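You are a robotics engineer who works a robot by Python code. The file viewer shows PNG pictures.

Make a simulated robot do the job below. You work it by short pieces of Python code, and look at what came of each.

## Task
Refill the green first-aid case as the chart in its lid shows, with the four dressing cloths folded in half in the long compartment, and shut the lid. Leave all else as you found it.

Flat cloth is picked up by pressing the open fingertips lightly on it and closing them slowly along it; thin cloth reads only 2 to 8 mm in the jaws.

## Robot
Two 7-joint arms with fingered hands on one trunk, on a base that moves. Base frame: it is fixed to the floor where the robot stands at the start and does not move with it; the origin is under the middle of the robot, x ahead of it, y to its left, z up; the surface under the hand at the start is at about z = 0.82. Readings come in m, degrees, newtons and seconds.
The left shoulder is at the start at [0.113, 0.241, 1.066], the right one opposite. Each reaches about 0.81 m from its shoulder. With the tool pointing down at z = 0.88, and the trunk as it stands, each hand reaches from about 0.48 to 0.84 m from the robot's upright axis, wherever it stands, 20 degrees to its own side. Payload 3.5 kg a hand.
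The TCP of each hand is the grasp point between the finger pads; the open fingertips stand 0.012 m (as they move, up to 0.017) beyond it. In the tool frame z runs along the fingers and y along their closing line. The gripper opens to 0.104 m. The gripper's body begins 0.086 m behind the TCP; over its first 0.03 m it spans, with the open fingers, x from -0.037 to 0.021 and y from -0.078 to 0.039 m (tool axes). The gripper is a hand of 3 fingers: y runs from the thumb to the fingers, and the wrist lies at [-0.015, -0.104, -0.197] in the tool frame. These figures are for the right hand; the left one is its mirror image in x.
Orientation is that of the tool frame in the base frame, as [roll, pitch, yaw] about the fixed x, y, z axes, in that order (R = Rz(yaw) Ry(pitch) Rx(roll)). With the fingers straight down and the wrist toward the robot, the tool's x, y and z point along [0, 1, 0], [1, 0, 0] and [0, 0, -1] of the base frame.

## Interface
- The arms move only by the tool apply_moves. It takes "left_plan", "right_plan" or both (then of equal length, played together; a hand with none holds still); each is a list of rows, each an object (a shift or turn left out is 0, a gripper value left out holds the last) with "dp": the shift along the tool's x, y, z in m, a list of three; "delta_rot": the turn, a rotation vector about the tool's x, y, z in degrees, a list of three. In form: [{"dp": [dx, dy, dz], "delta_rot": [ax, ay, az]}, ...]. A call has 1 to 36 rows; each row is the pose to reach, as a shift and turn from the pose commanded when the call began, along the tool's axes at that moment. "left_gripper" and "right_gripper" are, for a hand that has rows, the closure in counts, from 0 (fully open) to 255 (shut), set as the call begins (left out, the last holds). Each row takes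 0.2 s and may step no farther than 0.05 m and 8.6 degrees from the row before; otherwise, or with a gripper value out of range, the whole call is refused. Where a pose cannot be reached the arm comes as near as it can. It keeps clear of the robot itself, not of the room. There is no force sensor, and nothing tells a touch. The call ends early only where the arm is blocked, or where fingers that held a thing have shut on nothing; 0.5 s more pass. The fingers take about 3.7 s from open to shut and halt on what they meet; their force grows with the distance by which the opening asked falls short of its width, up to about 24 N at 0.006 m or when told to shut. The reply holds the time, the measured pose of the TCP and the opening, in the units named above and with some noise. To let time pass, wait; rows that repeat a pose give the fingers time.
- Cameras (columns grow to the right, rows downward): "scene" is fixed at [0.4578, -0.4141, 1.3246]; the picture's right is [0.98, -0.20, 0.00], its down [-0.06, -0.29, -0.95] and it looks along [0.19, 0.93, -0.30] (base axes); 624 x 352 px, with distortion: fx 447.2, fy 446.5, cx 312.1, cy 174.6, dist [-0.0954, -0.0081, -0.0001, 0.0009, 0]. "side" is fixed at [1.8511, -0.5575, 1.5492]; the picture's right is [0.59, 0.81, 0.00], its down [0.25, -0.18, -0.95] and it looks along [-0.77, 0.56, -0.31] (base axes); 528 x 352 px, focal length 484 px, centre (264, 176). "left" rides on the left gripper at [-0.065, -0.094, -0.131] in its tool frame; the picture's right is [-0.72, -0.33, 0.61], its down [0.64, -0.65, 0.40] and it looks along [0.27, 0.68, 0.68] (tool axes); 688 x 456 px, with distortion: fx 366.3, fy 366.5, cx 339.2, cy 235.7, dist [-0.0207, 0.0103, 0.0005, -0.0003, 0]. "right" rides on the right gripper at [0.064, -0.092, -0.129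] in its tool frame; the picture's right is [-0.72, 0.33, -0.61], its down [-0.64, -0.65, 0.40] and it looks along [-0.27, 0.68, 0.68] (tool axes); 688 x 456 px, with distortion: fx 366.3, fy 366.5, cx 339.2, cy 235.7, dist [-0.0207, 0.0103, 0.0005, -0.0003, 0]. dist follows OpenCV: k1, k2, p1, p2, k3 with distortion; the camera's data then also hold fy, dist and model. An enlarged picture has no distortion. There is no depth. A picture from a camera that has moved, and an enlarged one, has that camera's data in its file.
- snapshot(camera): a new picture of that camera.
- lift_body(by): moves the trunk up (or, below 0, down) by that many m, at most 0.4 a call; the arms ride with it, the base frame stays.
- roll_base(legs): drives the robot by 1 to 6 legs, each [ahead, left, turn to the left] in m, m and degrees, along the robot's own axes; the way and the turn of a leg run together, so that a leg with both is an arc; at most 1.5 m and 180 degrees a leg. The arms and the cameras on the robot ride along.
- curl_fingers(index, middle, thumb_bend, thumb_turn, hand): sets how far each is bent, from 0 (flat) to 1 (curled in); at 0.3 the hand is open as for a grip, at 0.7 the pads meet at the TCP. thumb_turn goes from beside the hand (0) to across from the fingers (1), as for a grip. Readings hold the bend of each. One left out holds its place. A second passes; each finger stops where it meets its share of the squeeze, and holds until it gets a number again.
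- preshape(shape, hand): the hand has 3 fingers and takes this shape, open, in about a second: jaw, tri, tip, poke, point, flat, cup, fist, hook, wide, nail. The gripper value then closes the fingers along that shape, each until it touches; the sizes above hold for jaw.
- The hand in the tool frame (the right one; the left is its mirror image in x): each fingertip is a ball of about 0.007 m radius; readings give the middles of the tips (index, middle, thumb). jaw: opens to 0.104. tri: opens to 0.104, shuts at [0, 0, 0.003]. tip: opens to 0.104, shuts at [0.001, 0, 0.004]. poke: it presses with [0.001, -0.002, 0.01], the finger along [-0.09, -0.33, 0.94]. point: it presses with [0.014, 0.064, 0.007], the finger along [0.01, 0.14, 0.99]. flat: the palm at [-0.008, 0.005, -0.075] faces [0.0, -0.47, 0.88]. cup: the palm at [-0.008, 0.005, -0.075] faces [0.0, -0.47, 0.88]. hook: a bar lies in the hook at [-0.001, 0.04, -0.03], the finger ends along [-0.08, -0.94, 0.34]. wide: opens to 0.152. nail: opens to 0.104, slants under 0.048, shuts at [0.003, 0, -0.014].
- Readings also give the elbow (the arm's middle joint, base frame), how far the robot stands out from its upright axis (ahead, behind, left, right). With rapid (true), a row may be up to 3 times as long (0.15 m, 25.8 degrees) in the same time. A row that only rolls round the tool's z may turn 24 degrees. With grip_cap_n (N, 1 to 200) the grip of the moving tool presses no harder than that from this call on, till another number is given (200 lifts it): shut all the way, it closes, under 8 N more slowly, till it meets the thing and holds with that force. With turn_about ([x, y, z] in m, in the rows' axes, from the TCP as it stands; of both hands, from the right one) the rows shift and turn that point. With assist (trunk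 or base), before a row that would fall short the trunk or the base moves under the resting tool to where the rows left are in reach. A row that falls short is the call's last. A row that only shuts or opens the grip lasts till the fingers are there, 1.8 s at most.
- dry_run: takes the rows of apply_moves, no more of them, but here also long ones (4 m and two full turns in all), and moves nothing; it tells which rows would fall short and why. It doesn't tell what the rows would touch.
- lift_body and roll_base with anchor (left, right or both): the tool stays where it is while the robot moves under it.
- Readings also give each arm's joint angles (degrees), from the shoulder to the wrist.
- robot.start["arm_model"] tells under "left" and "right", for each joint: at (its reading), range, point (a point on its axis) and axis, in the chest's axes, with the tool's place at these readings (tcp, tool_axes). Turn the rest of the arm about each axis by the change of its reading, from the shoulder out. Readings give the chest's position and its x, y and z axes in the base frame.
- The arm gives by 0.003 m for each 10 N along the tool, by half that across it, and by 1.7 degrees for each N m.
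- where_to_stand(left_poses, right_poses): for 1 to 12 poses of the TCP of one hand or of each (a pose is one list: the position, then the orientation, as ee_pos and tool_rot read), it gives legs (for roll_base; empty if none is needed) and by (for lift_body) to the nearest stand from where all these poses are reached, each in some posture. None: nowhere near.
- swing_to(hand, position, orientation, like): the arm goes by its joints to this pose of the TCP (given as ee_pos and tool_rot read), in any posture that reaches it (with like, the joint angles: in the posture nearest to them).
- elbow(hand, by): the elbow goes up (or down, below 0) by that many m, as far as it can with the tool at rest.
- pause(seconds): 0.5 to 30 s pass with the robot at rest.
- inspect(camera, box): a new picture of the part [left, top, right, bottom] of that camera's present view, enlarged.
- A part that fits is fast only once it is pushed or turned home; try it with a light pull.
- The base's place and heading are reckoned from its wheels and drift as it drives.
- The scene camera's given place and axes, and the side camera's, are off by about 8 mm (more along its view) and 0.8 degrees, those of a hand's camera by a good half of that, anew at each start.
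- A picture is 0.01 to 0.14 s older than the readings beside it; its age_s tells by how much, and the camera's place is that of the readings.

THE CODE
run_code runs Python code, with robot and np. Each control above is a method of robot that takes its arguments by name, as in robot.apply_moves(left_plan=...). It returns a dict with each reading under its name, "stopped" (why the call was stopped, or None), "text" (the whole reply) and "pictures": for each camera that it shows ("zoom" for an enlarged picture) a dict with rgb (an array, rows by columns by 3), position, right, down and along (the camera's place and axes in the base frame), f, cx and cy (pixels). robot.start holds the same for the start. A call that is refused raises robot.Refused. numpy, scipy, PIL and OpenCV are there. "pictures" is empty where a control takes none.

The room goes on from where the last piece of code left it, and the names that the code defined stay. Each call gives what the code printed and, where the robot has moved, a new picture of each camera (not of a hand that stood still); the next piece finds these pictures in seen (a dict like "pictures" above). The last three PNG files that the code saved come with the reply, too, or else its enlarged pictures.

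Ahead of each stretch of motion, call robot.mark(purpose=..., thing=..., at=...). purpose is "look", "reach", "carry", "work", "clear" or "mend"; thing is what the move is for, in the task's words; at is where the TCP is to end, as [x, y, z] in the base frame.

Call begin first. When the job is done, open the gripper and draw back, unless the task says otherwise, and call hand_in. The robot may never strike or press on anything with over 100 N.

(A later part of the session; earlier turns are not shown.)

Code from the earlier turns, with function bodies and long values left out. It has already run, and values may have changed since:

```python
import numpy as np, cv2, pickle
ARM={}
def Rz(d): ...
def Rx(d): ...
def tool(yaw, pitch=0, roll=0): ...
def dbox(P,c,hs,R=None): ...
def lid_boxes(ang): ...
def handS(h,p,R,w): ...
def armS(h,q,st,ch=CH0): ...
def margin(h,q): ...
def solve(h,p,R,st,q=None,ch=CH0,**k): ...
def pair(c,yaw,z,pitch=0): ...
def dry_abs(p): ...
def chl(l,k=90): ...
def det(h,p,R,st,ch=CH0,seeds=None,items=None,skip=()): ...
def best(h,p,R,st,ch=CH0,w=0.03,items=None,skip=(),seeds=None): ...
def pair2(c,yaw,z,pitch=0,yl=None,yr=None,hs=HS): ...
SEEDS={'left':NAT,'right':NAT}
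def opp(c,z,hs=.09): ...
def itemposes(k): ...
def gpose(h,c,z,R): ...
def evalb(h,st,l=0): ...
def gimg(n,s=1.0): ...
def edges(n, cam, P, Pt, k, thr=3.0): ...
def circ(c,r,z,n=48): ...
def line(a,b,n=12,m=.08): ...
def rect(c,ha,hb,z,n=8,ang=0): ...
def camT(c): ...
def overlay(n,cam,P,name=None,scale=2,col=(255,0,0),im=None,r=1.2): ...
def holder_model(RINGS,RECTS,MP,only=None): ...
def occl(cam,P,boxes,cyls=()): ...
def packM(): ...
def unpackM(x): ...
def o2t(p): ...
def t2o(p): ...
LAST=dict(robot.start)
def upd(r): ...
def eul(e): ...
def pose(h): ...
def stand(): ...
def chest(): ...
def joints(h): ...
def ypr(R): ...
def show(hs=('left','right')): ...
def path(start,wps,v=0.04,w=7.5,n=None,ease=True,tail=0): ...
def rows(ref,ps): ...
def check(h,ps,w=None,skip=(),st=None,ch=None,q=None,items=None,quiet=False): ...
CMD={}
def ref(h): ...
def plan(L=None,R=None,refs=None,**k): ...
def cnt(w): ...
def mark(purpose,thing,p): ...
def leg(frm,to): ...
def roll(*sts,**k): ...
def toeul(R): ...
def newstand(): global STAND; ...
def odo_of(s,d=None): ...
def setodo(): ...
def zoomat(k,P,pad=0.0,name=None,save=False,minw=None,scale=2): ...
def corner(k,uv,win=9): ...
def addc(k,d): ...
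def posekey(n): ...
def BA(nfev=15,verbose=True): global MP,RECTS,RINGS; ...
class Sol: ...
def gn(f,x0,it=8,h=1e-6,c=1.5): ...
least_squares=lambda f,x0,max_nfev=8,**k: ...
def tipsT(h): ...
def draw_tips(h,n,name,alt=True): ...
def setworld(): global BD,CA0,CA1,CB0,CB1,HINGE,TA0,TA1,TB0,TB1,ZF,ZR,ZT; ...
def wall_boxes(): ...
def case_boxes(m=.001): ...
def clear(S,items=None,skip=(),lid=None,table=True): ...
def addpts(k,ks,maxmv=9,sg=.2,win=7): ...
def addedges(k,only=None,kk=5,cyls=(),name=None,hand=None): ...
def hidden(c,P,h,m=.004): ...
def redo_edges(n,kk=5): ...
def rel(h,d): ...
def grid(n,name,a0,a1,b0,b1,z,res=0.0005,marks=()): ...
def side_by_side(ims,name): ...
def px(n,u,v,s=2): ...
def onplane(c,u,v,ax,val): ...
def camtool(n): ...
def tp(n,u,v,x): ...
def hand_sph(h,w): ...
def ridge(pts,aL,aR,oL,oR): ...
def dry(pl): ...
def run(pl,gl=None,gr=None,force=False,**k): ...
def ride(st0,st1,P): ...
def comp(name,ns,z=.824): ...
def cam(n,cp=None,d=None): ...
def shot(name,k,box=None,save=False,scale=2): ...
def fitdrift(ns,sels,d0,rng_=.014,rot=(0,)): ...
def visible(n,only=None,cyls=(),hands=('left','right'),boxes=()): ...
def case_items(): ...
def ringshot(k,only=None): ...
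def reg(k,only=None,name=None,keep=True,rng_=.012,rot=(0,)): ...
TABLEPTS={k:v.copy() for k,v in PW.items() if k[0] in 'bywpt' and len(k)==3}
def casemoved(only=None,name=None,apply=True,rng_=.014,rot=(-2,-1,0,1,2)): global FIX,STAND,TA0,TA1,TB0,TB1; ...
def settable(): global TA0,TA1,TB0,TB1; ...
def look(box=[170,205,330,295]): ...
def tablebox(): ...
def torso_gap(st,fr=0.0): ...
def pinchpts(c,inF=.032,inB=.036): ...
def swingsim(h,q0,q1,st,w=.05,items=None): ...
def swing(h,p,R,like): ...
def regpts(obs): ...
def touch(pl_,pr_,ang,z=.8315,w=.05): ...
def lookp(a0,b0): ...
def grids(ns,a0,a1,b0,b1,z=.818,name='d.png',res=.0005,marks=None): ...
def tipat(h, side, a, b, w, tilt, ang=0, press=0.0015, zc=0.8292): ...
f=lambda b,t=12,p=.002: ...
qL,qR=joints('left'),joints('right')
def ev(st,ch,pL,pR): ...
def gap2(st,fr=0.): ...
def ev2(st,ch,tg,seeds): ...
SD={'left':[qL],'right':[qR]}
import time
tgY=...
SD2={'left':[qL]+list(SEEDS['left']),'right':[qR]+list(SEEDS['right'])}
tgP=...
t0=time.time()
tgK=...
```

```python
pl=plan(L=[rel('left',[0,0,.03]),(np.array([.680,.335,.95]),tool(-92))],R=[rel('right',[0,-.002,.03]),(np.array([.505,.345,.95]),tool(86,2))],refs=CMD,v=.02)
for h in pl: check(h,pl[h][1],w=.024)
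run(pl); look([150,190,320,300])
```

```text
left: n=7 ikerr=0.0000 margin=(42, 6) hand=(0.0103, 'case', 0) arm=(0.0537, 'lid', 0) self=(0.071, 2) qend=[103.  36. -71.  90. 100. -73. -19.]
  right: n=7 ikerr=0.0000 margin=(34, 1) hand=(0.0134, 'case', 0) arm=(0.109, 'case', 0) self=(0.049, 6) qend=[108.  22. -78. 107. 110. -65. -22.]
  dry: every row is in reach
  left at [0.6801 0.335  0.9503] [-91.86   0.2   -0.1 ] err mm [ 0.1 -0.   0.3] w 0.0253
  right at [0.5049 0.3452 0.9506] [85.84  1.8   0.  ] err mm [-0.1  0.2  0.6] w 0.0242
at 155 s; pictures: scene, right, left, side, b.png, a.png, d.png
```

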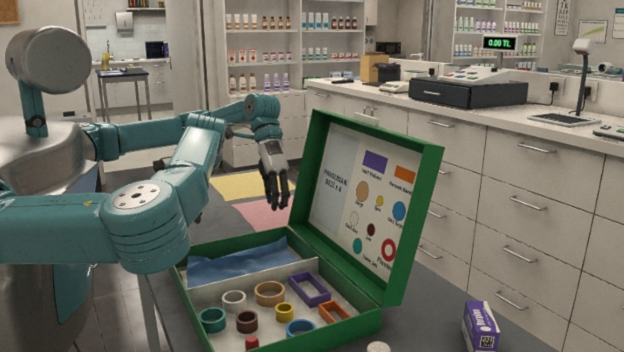

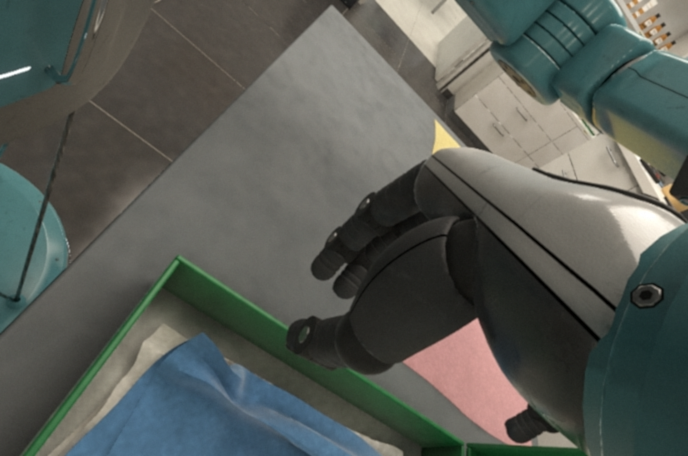

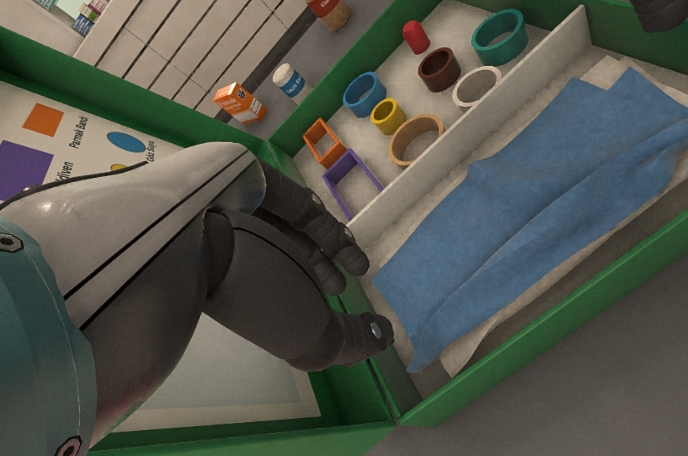

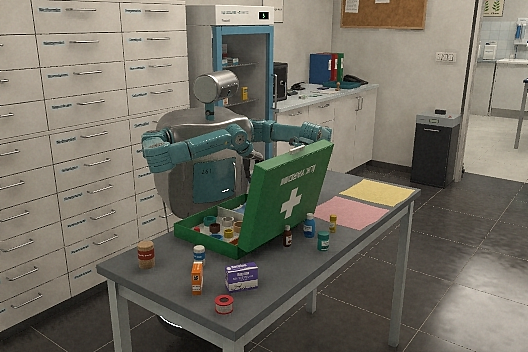

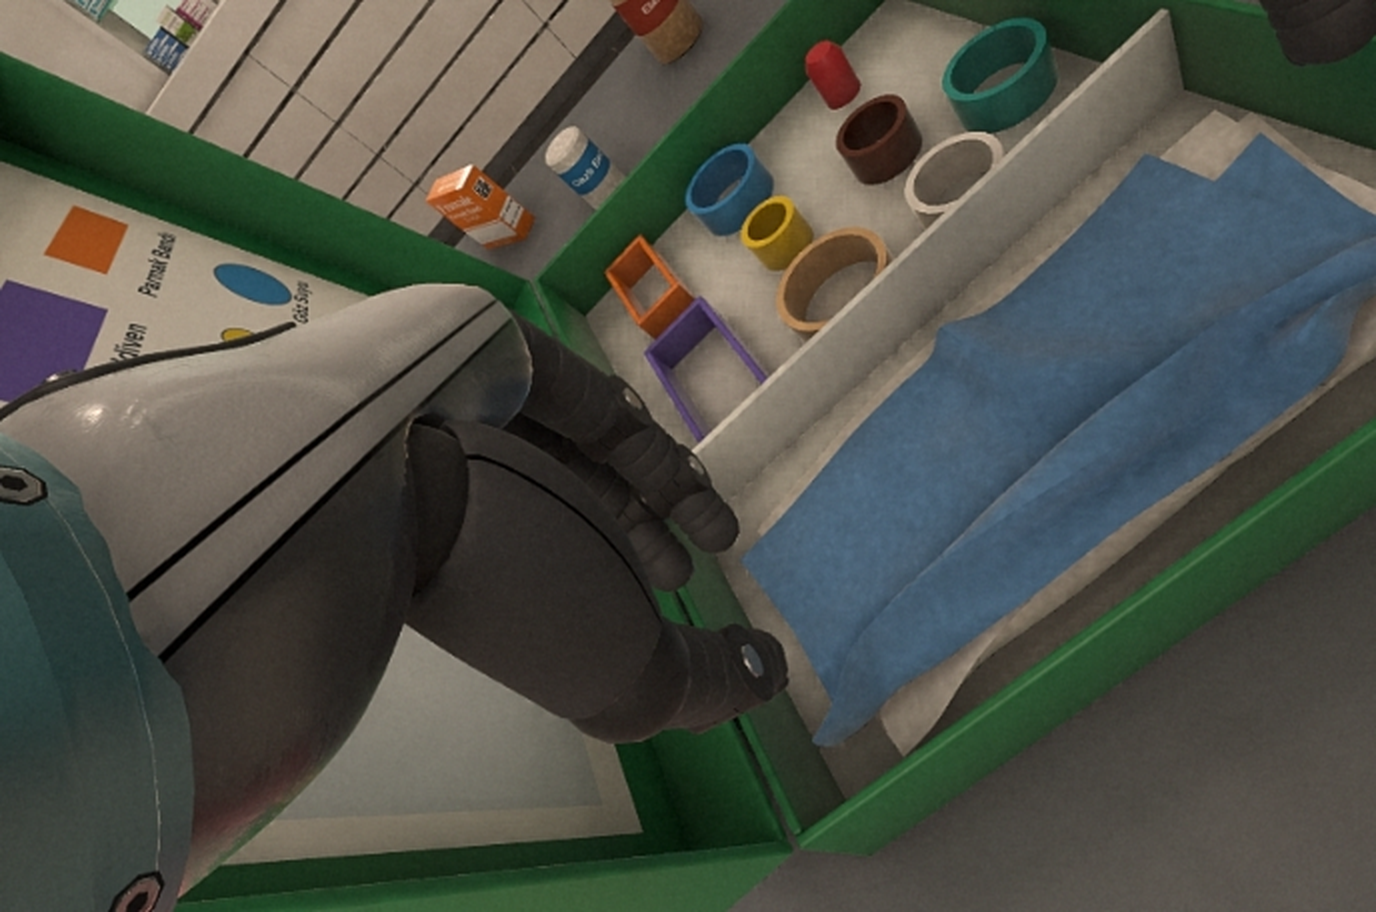

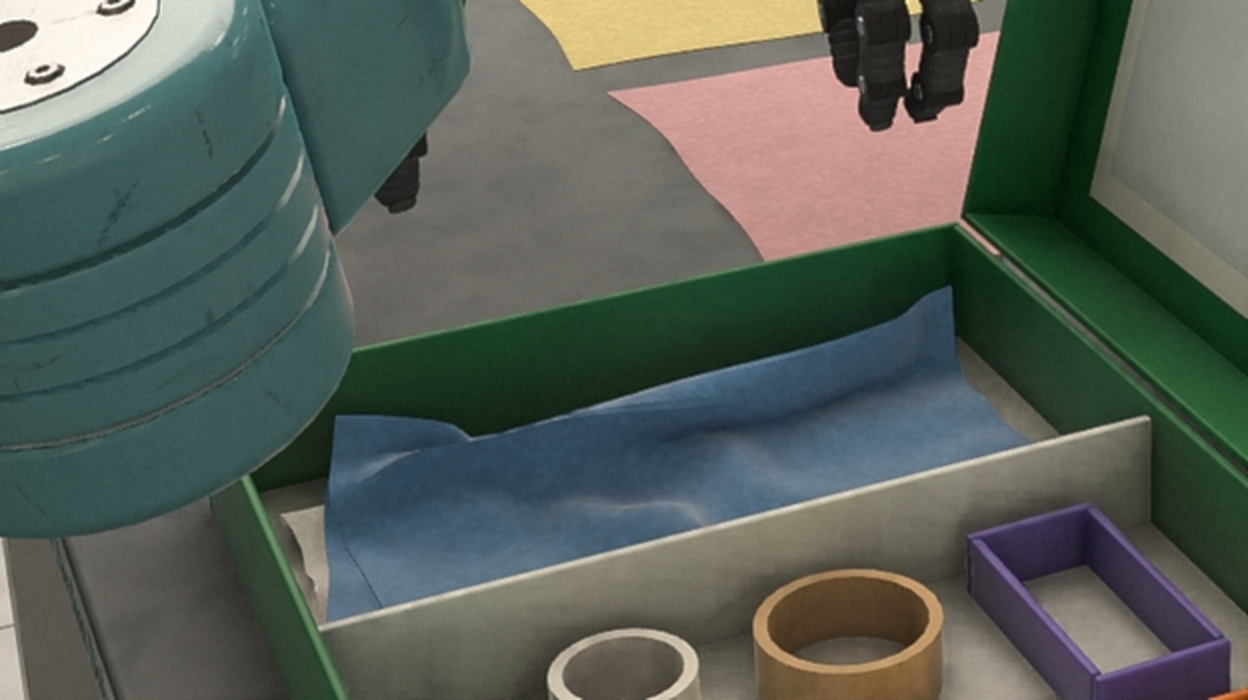

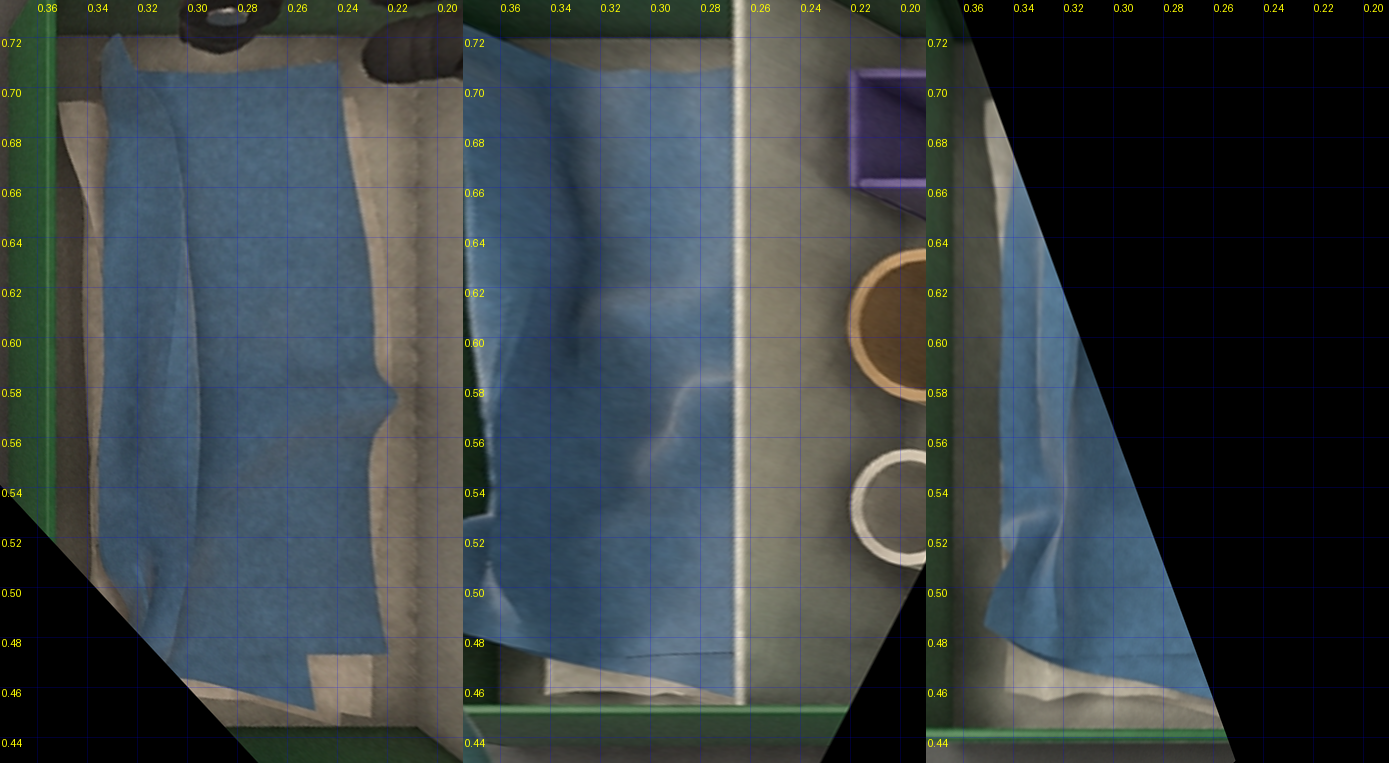

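```python
shot('b','left',[340,220,540,386],True); shot('b2','left',[520,30,688,200],True); shot('c','right',[40,300,400,456],True)
```

```text
at 155 s; pictures: b.png, b2.png, c.png
```

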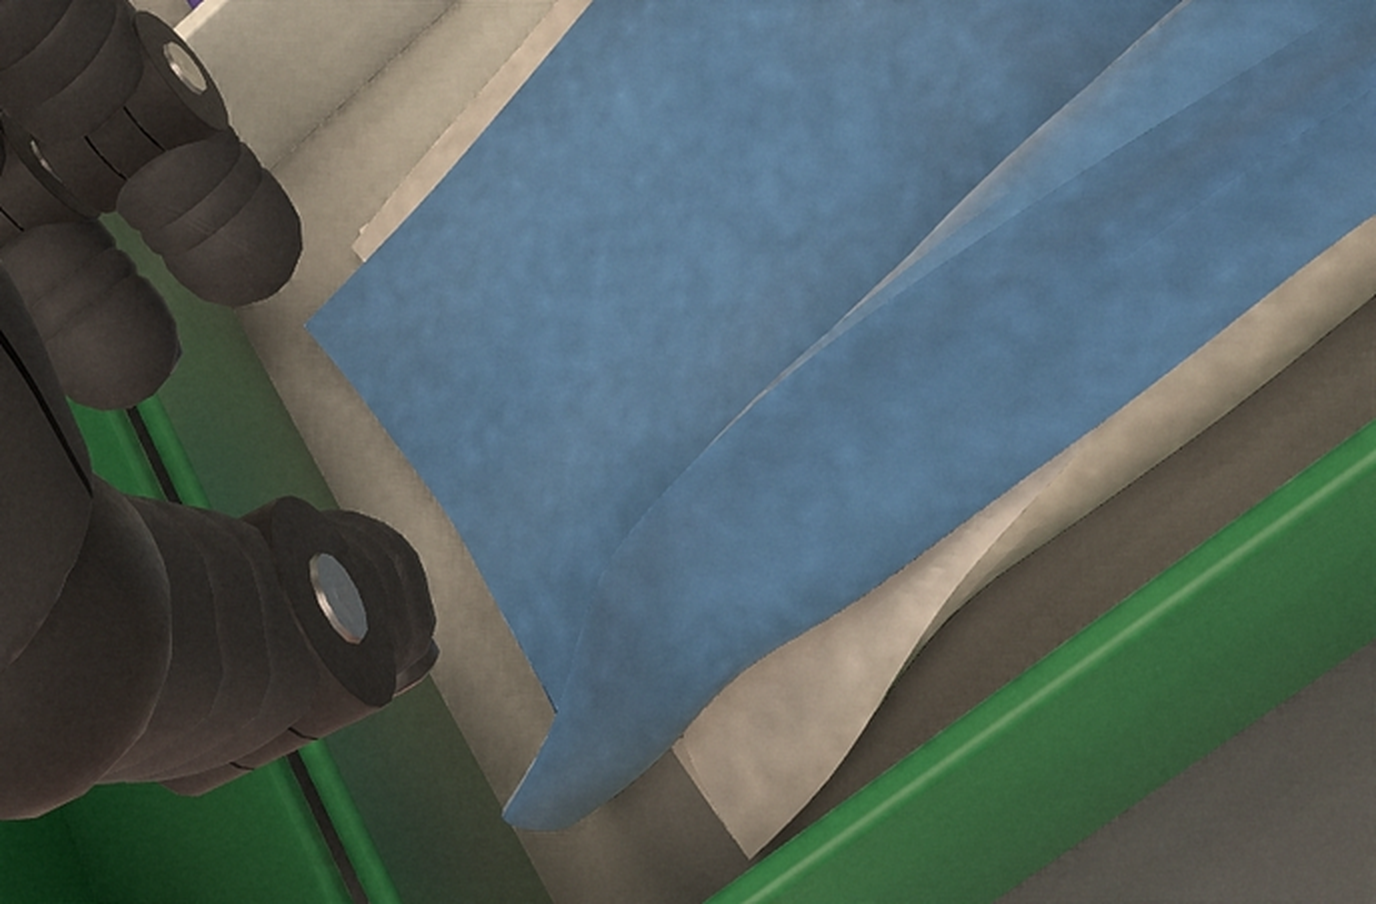

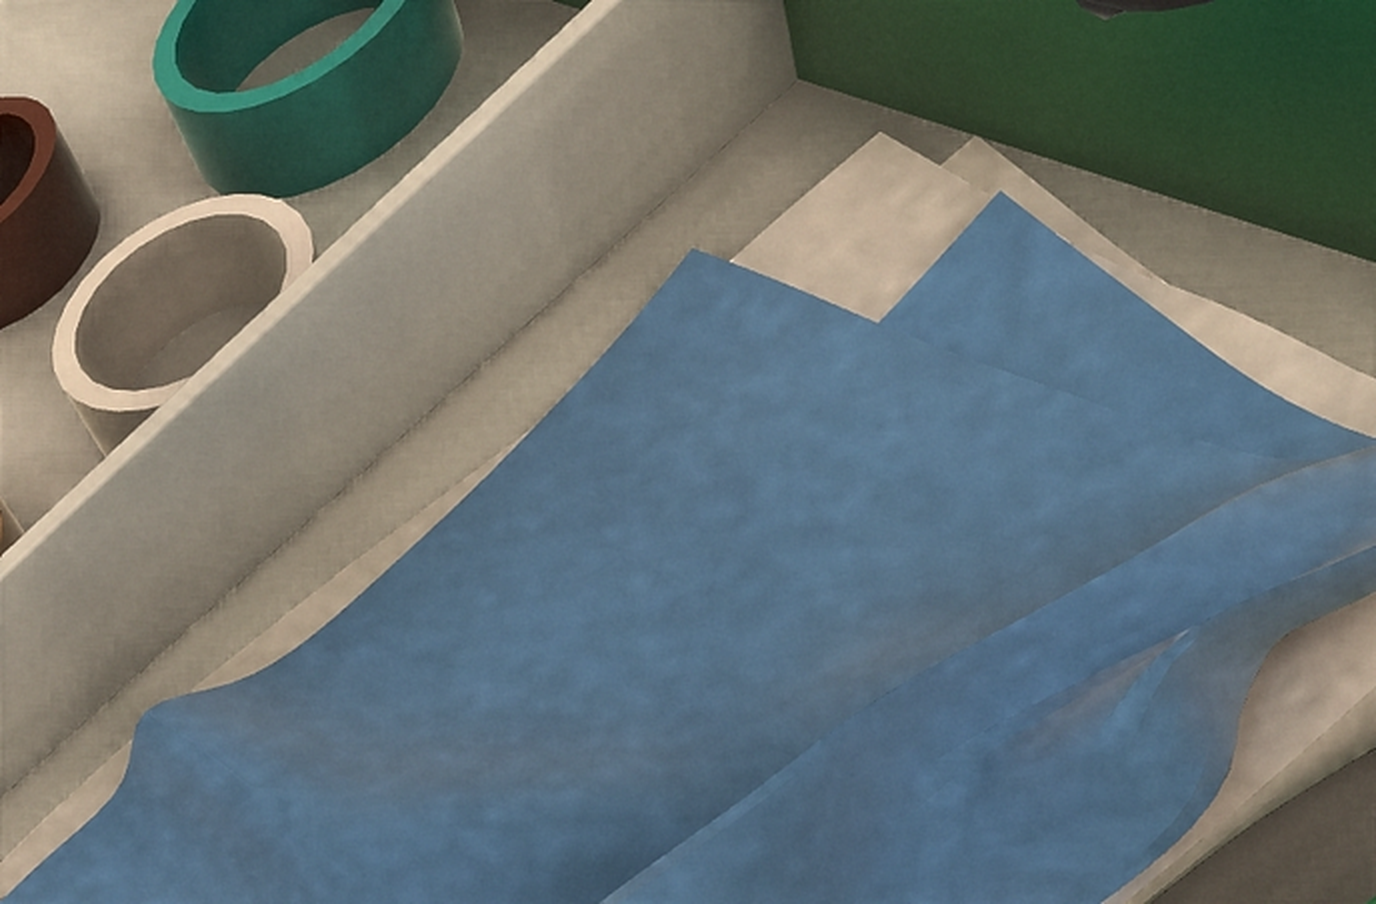

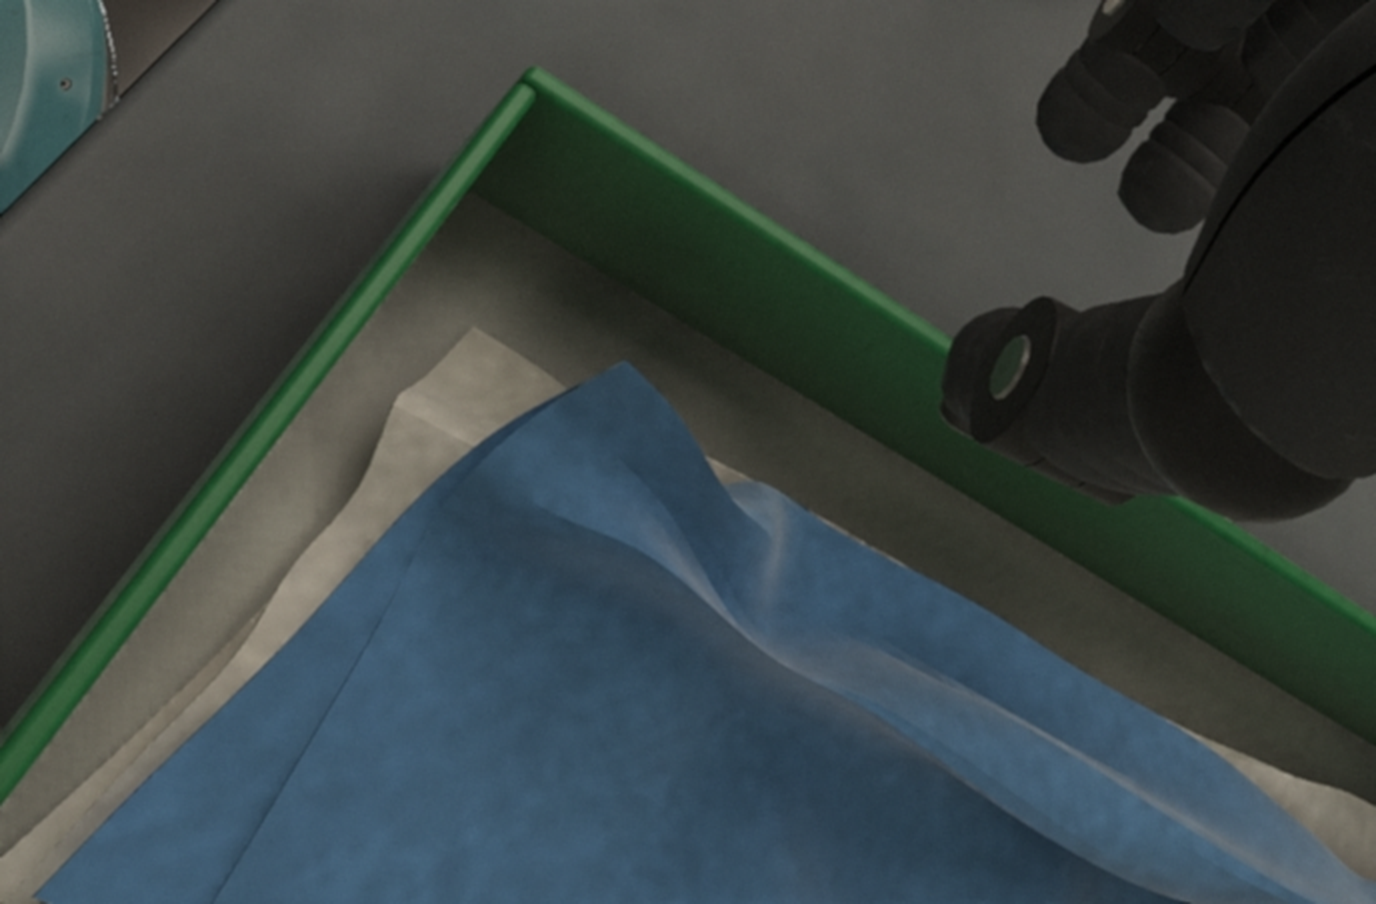

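```python
def torso_outline(st,z,fr=0):
    c=np.array([[.115+fr,.14],[.115+fr,-.14],[-.05,.14],[-.05,-.14],[.125+fr,0]]); P=np.concatenate([c+.05*np.array([np.cos(t),np.sin(t)]) for t in np.linspace(0,2*np.pi,36)])
    from scipy.spatial import ConvexHull
    H=P[ConvexHull(P).vertices]; H=np.concatenate([np.linspace(H[i],H[(i+1)%len(H)],6) for i in range(len(H))])
    return np.c_[H@Rz(st[2])[:2,:2].T+np.array(st[:2]),np.full(len(H),z)]
n=shot('a','scene',[0,150,260,352]); P=torso_outline(stand(),.80)
tE=np.linspace(TABLEPTS['tFR'],TABLEPTS['tFL'],80)
overlay('a',cam('a'),np.r_[P,tE],'a.png')
n=shot('c','right'); overlay('c',cam('c'),np.r_[P,tE],'c.png')
n=shot('s','side',[120,90,340,237]); overlay('s',cam('s'),np.r_[P,tE],'s.png')
```

```text
at 155 s; pictures: a.png, c.png, s.png
```

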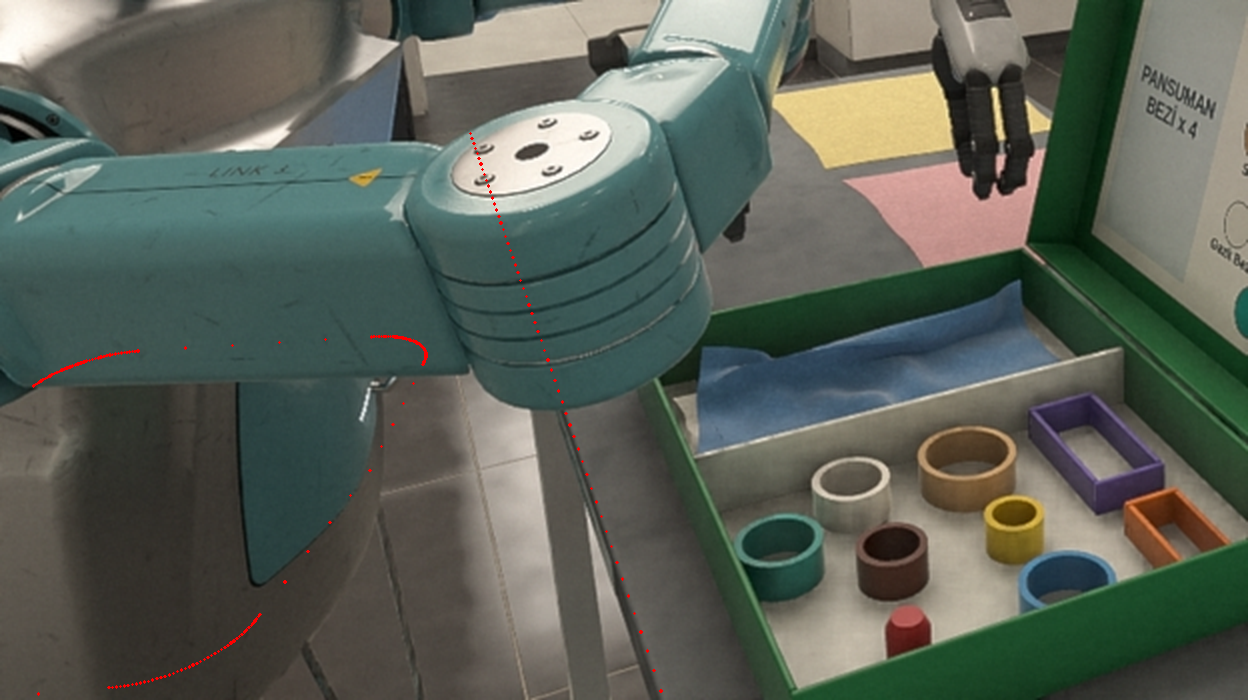

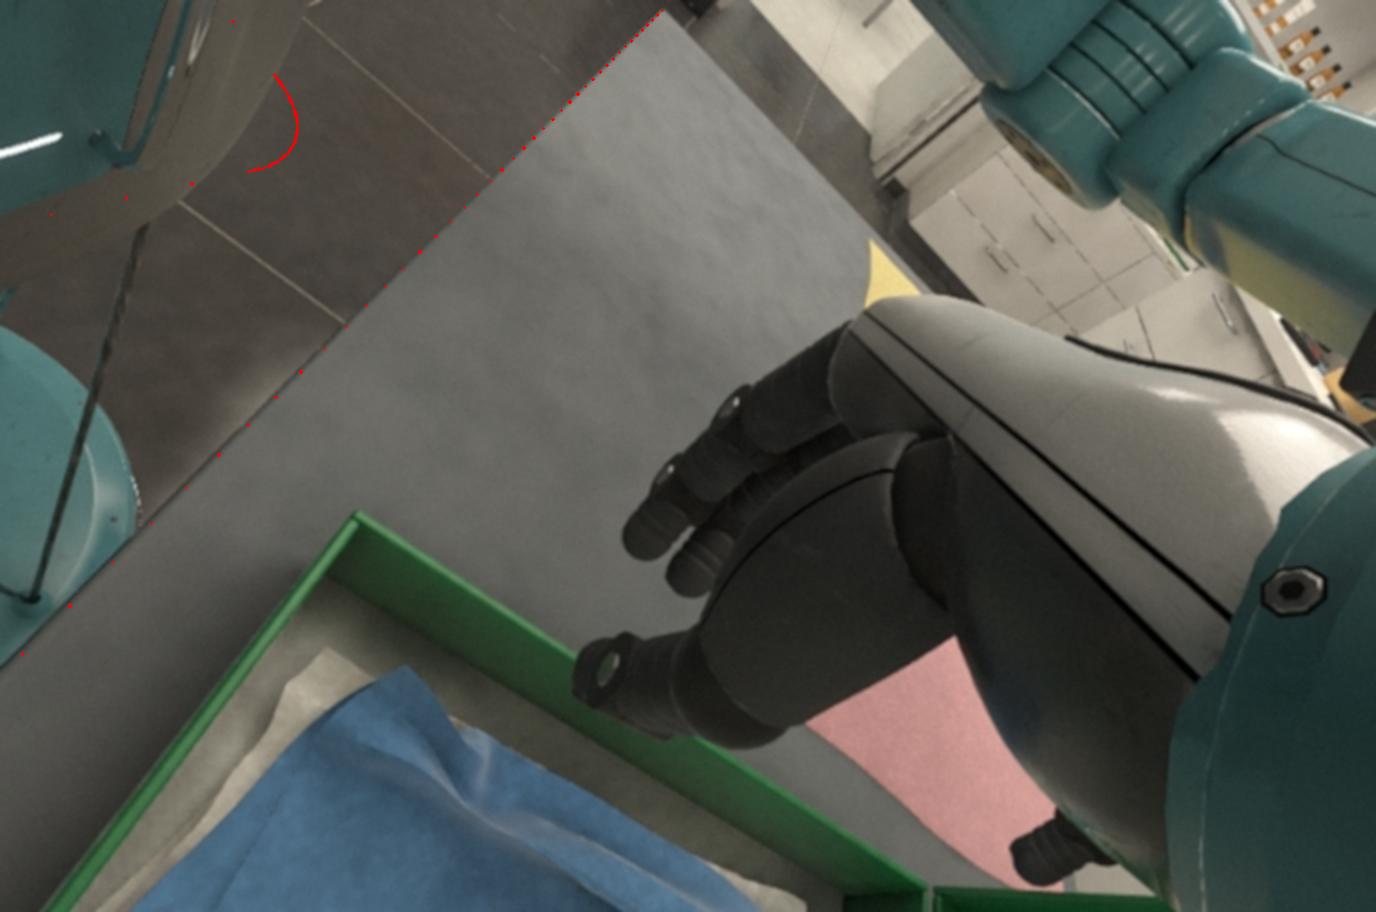

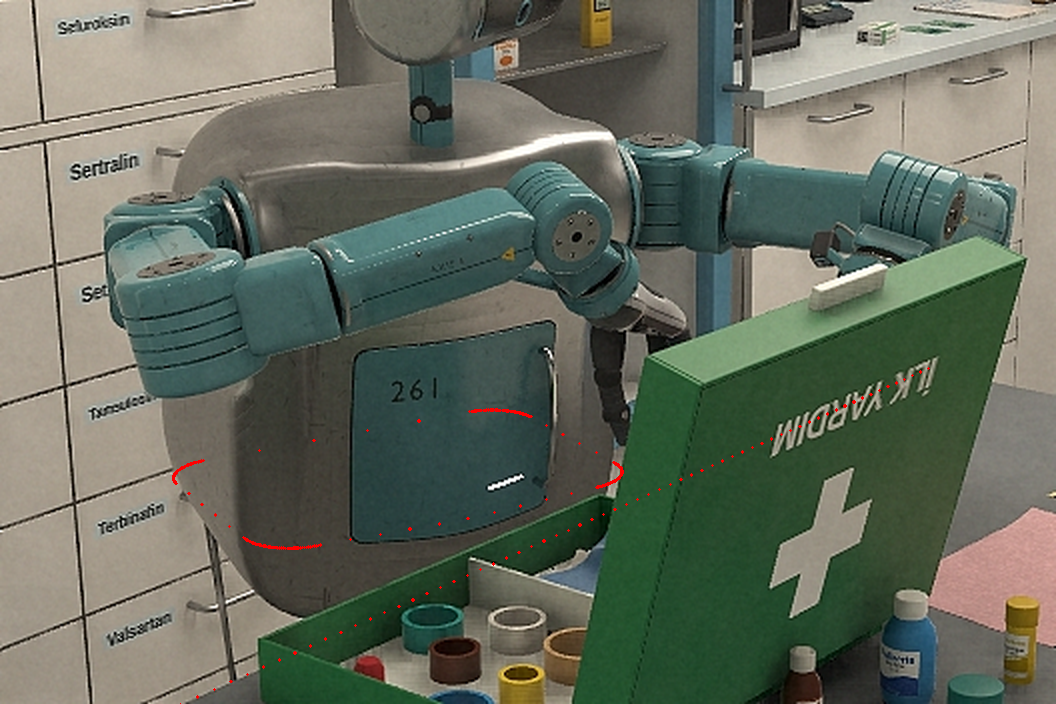

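```python
def ridecheck(s1,n=6,w=None,**k):
    st=stand()
    for h in('left','right'):
        u=pose(h); q=joints(h); r=[]
        for s in np.linspace(0,1,n):
            s_=tuple(np.array(st)*(1-s)+np.array(s1)*s); p,R=ride(st,s_,u)
            r.append(min(clear(handS(h,p,R,LAST[h+'_grip_width'] if w is None else w),**k),clear(armS(h,q,s_,chest())[0],**k)))
        print(h,min(r),ride(st,s1,u)[0])
    print('gap',min(min(gap2(tuple(np.array(st)*(1-s)+np.array(s1)*s))) for s in np.linspace(0,1,n)))
SY=(.184,.775,-8.5); ridecheck(SY,10); print(ev2(SY,chest(),{'left':[([.882,.846,.83],tool(-90)),([.882,.846,.87],tool(-90)),([.86,.846,.93],tool(-90))],'right':[([.712,.845,.83],tool(90)),([.712,.845,.87],tool(90)),([.69,.845,.93],tool(90))]},SD))
mark('reach','yellow dressing cloth',np.array([.712,.845,.83]))
roll(SY); newstand(); show()
shot('b','left',None,True); shot('c','right',None,True); shot('a','scene',[40,130,330,293],True)
```

```text
left (0.0359, 'lid') [0.766  0.7813 0.9503]
right (0.0723, 'case') [0.5923 0.7566 0.9506]
gap 0.016
[(31, 0.052, 0.154, 0.568), (20, 0.01, 0.154, 0.52)]
[[-0.008, 0.3396, 11.46]] -> [ 0.1831  0.7727 -8.8565]
t 157.2 stand [ 0.1831  0.7727 -8.8565] chest [0.0936 0.0026 1.0704]
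  left [0.7658 0.7818 0.9499] [-80.76   0.3   -0.1 ] w 0.0253 q [103.0, 36.2, -71.4, 89.6, 100.0, -72.0, -18.9] tips [[-0.0064, 0.0191, 0.0039], [0.0114, 0.0191, 0.0041], [0.0001, -0.0208, 0.0034]]
  right [0.592  0.7577 0.9503] [97.14  1.7   0.  ] w 0.0242 q [109.0, 21.8, -79.4, 106.5, 111.0, -64.1, -22.3] tips [[0.0067, 0.0191, 0.0046], [-0.0112, 0.0205, 0.0036], [-0.0006, -0.0194, 0.0027]]
at 157 s; pictures: scene, right, left, side, b.png, c.png, a.png
```

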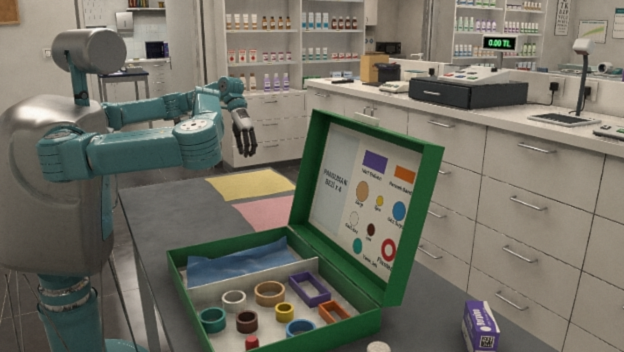

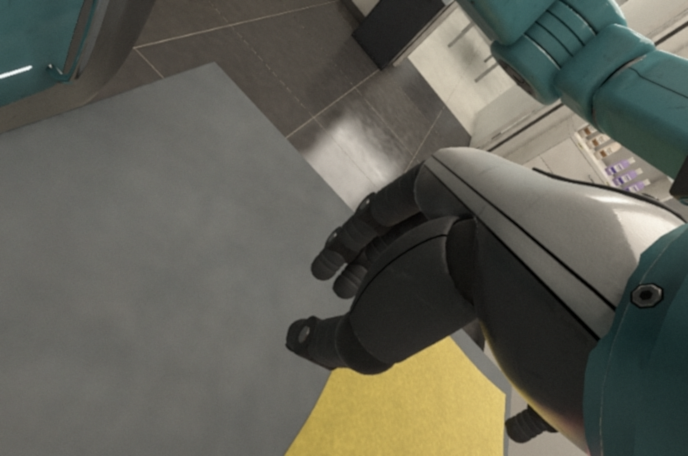

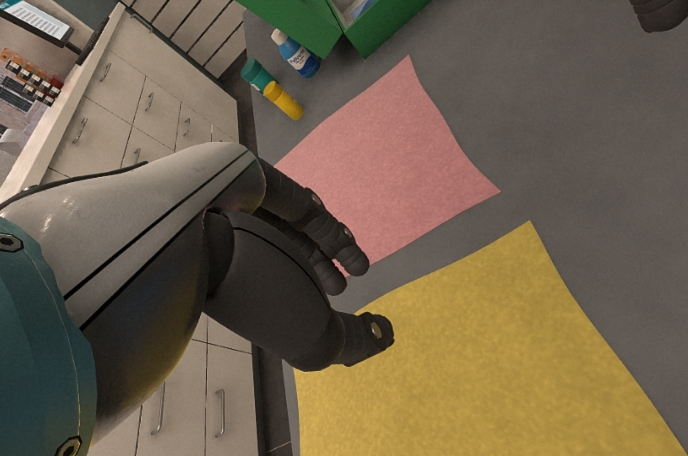

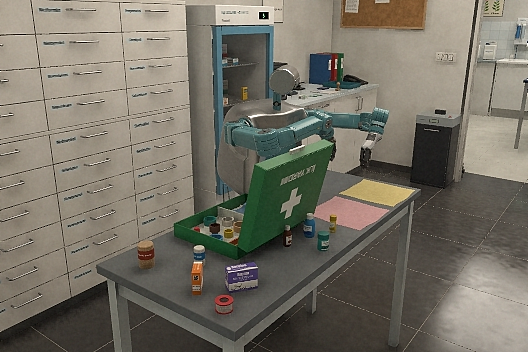

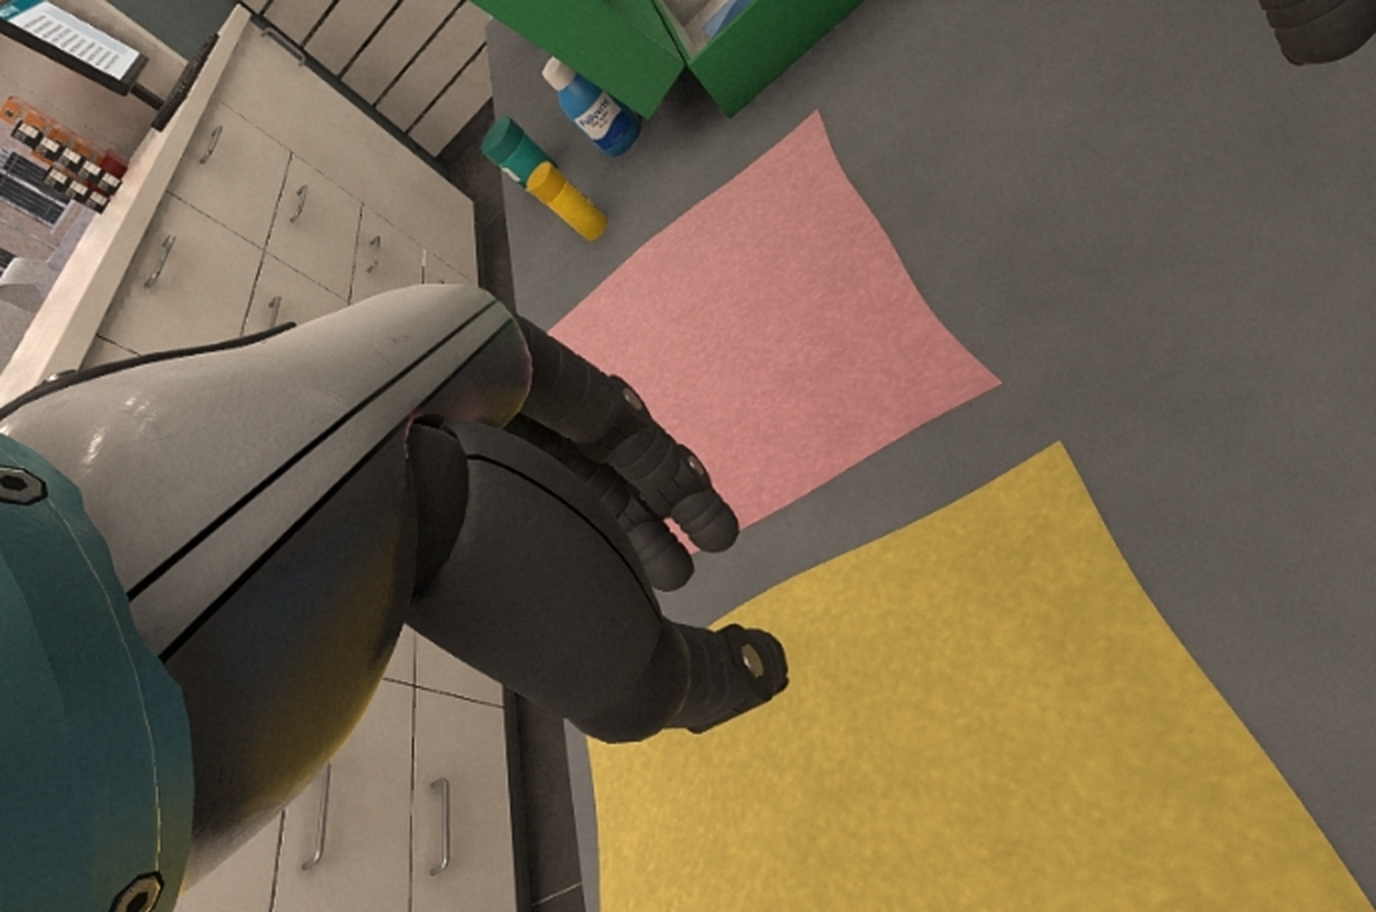

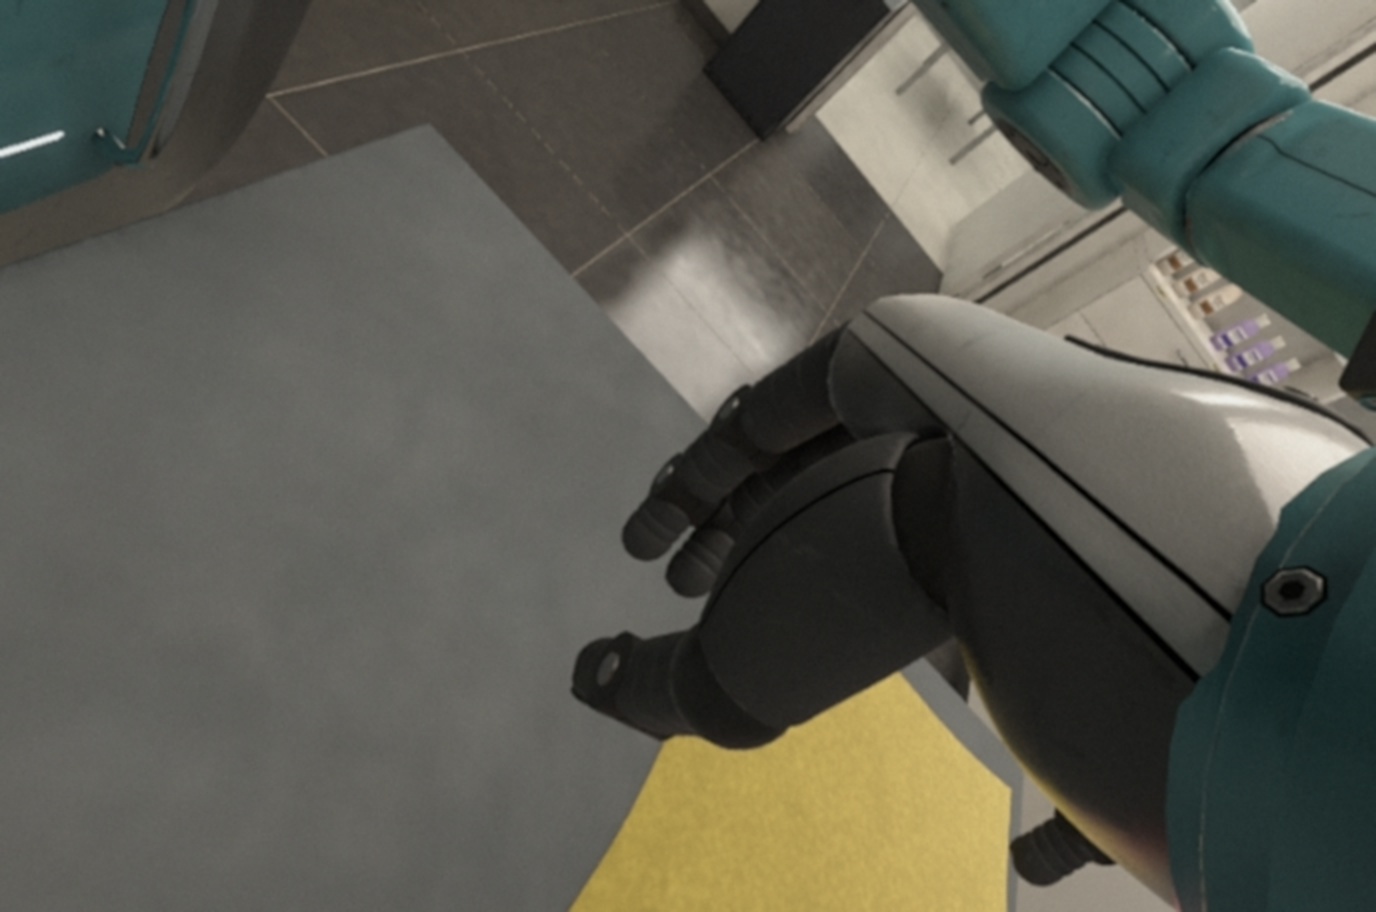

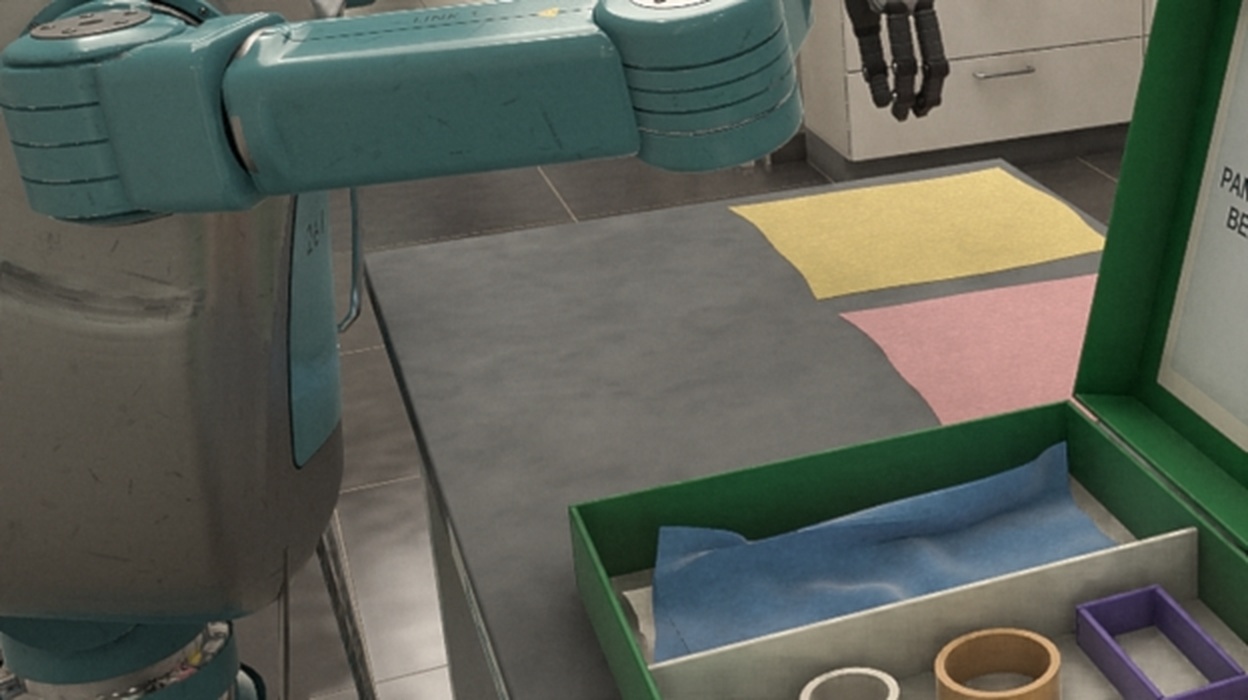

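```python
regpts({'left':{'pFR':(408.5,55),'pFL':(500.5,191.5),'yFR':(530,220.5)},'right':{'yBL':(505.5,395)}})
show()
shot('b','left'); shot('c','right'); shot('a','scene',[195,160,305,222])
grids('bac',.66,.96,.70,1.0,name='e.png',marks=[TABLEPTS[k] for k in('yFL','yBL','yBR','yFR')])
```

```text
  left pFR moved 3.2 [-4.5 -1.   0. ]
  left pFL moved 3.2 [-2.7 -0.7  0. ]
  left yFR moved 3.0 [-2.3 -0.9  0. ]
  right yBL moved 2.3 [-0.7 -3.8  0. ]
drift [ 2.  -2.5  0.4] res [-0.   0.1  0.   0.5  0.1  0.2 -0.1 -0.9]
t 157.2 stand [ 0.1851  0.7703 -8.4389] chest [0.0936 0.0026 1.0704]
  left [0.7677 0.7836 0.9499] [-80.34   0.3   -0.1 ] w 0.0253 q [103.0, 36.2, -71.4, 89.6, 100.0, -72.0, -18.9] tips [[-0.0064, 0.0191, 0.0039], [0.0114, 0.0191, 0.0041], [0.0001, -0.0208, 0.0034]]
  right [0.5941 0.7582 0.9503] [97.56  1.7   0.  ] w 0.0242 q [109.0, 21.8, -79.4, 106.5, 111.0, -64.1, -22.3] tips [[0.0067, 0.0191, 0.0046], [-0.0112, 0.0205, 0.0036], [-0.0006, -0.0194, 0.0027]]
at 157 s; pictures: e.png
```

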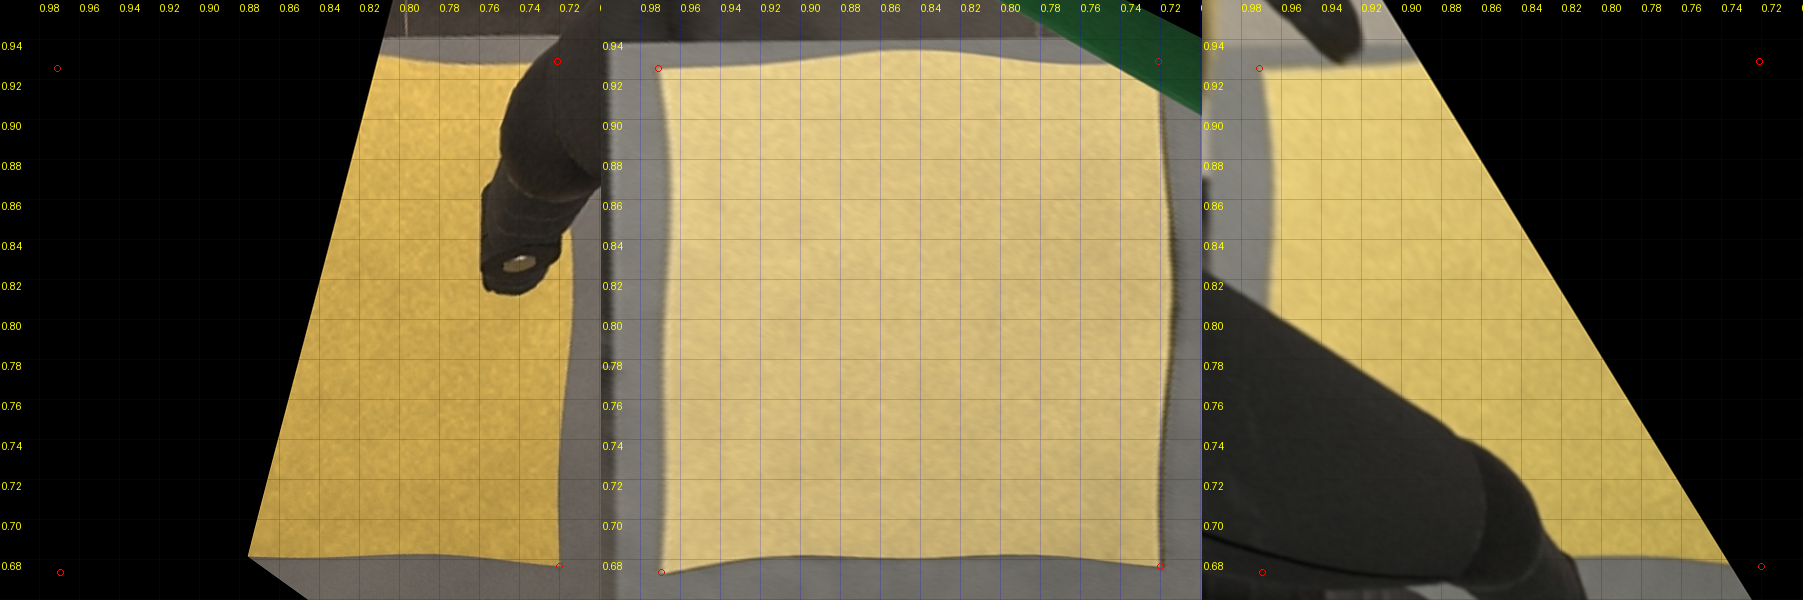

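```python
def reach2(pL,pR,ang,zL=.8305,zR=.8300,go=True,v=.024):
    RL,RR=tool(-90+ang,.4),tool(90+ang,.3)
    pl=plan(L=[(np.r_[pL[0]-.01,pL[1],.875],RL),(np.r_[pL,.842],RL)],R=[(np.r_[pR[0]-.01,pR[1],.875],RR),(np.r_[pR,.842],RR)],v=v)
    pl2=plan(L=[(np.r_[pL,zL],RL)],R=[(np.r_[pR,zR],RR)],refs={h:pl[h][1][-1] for h in pl},n=3)
    for h in pl: pl[h]=(pl[h][0],pl[h][1]+pl2[h][1]); check(h,pl[h][1],w=.086,skip=('table',))
    if go: run(pl,cnt(.086),cnt(.086)); show()
    else: dry(pl)
reach2((.890,.8415),(.713,.8445),0,go=False)
```

```text
left: n=13 ikerr=0.0000 margin=(28, 10) hand=(0.3598, 'lid', 0) arm=(0.4878, 'lid', 0) self=(0.045, 10) qend=[ 96.  17. -68.  30. 104. -80. -74.]
  right: n=13 ikerr=0.0000 margin=(21, 8) hand=(0.282, 'lid', 0) arm=(0.1562, 'case', 12) self=(0.012, 8) qend=[ 96.  -2. -84.  66. 100. -60. -36.]
  dry: every row is in reach
at 157 s; pictures: scene, side
```

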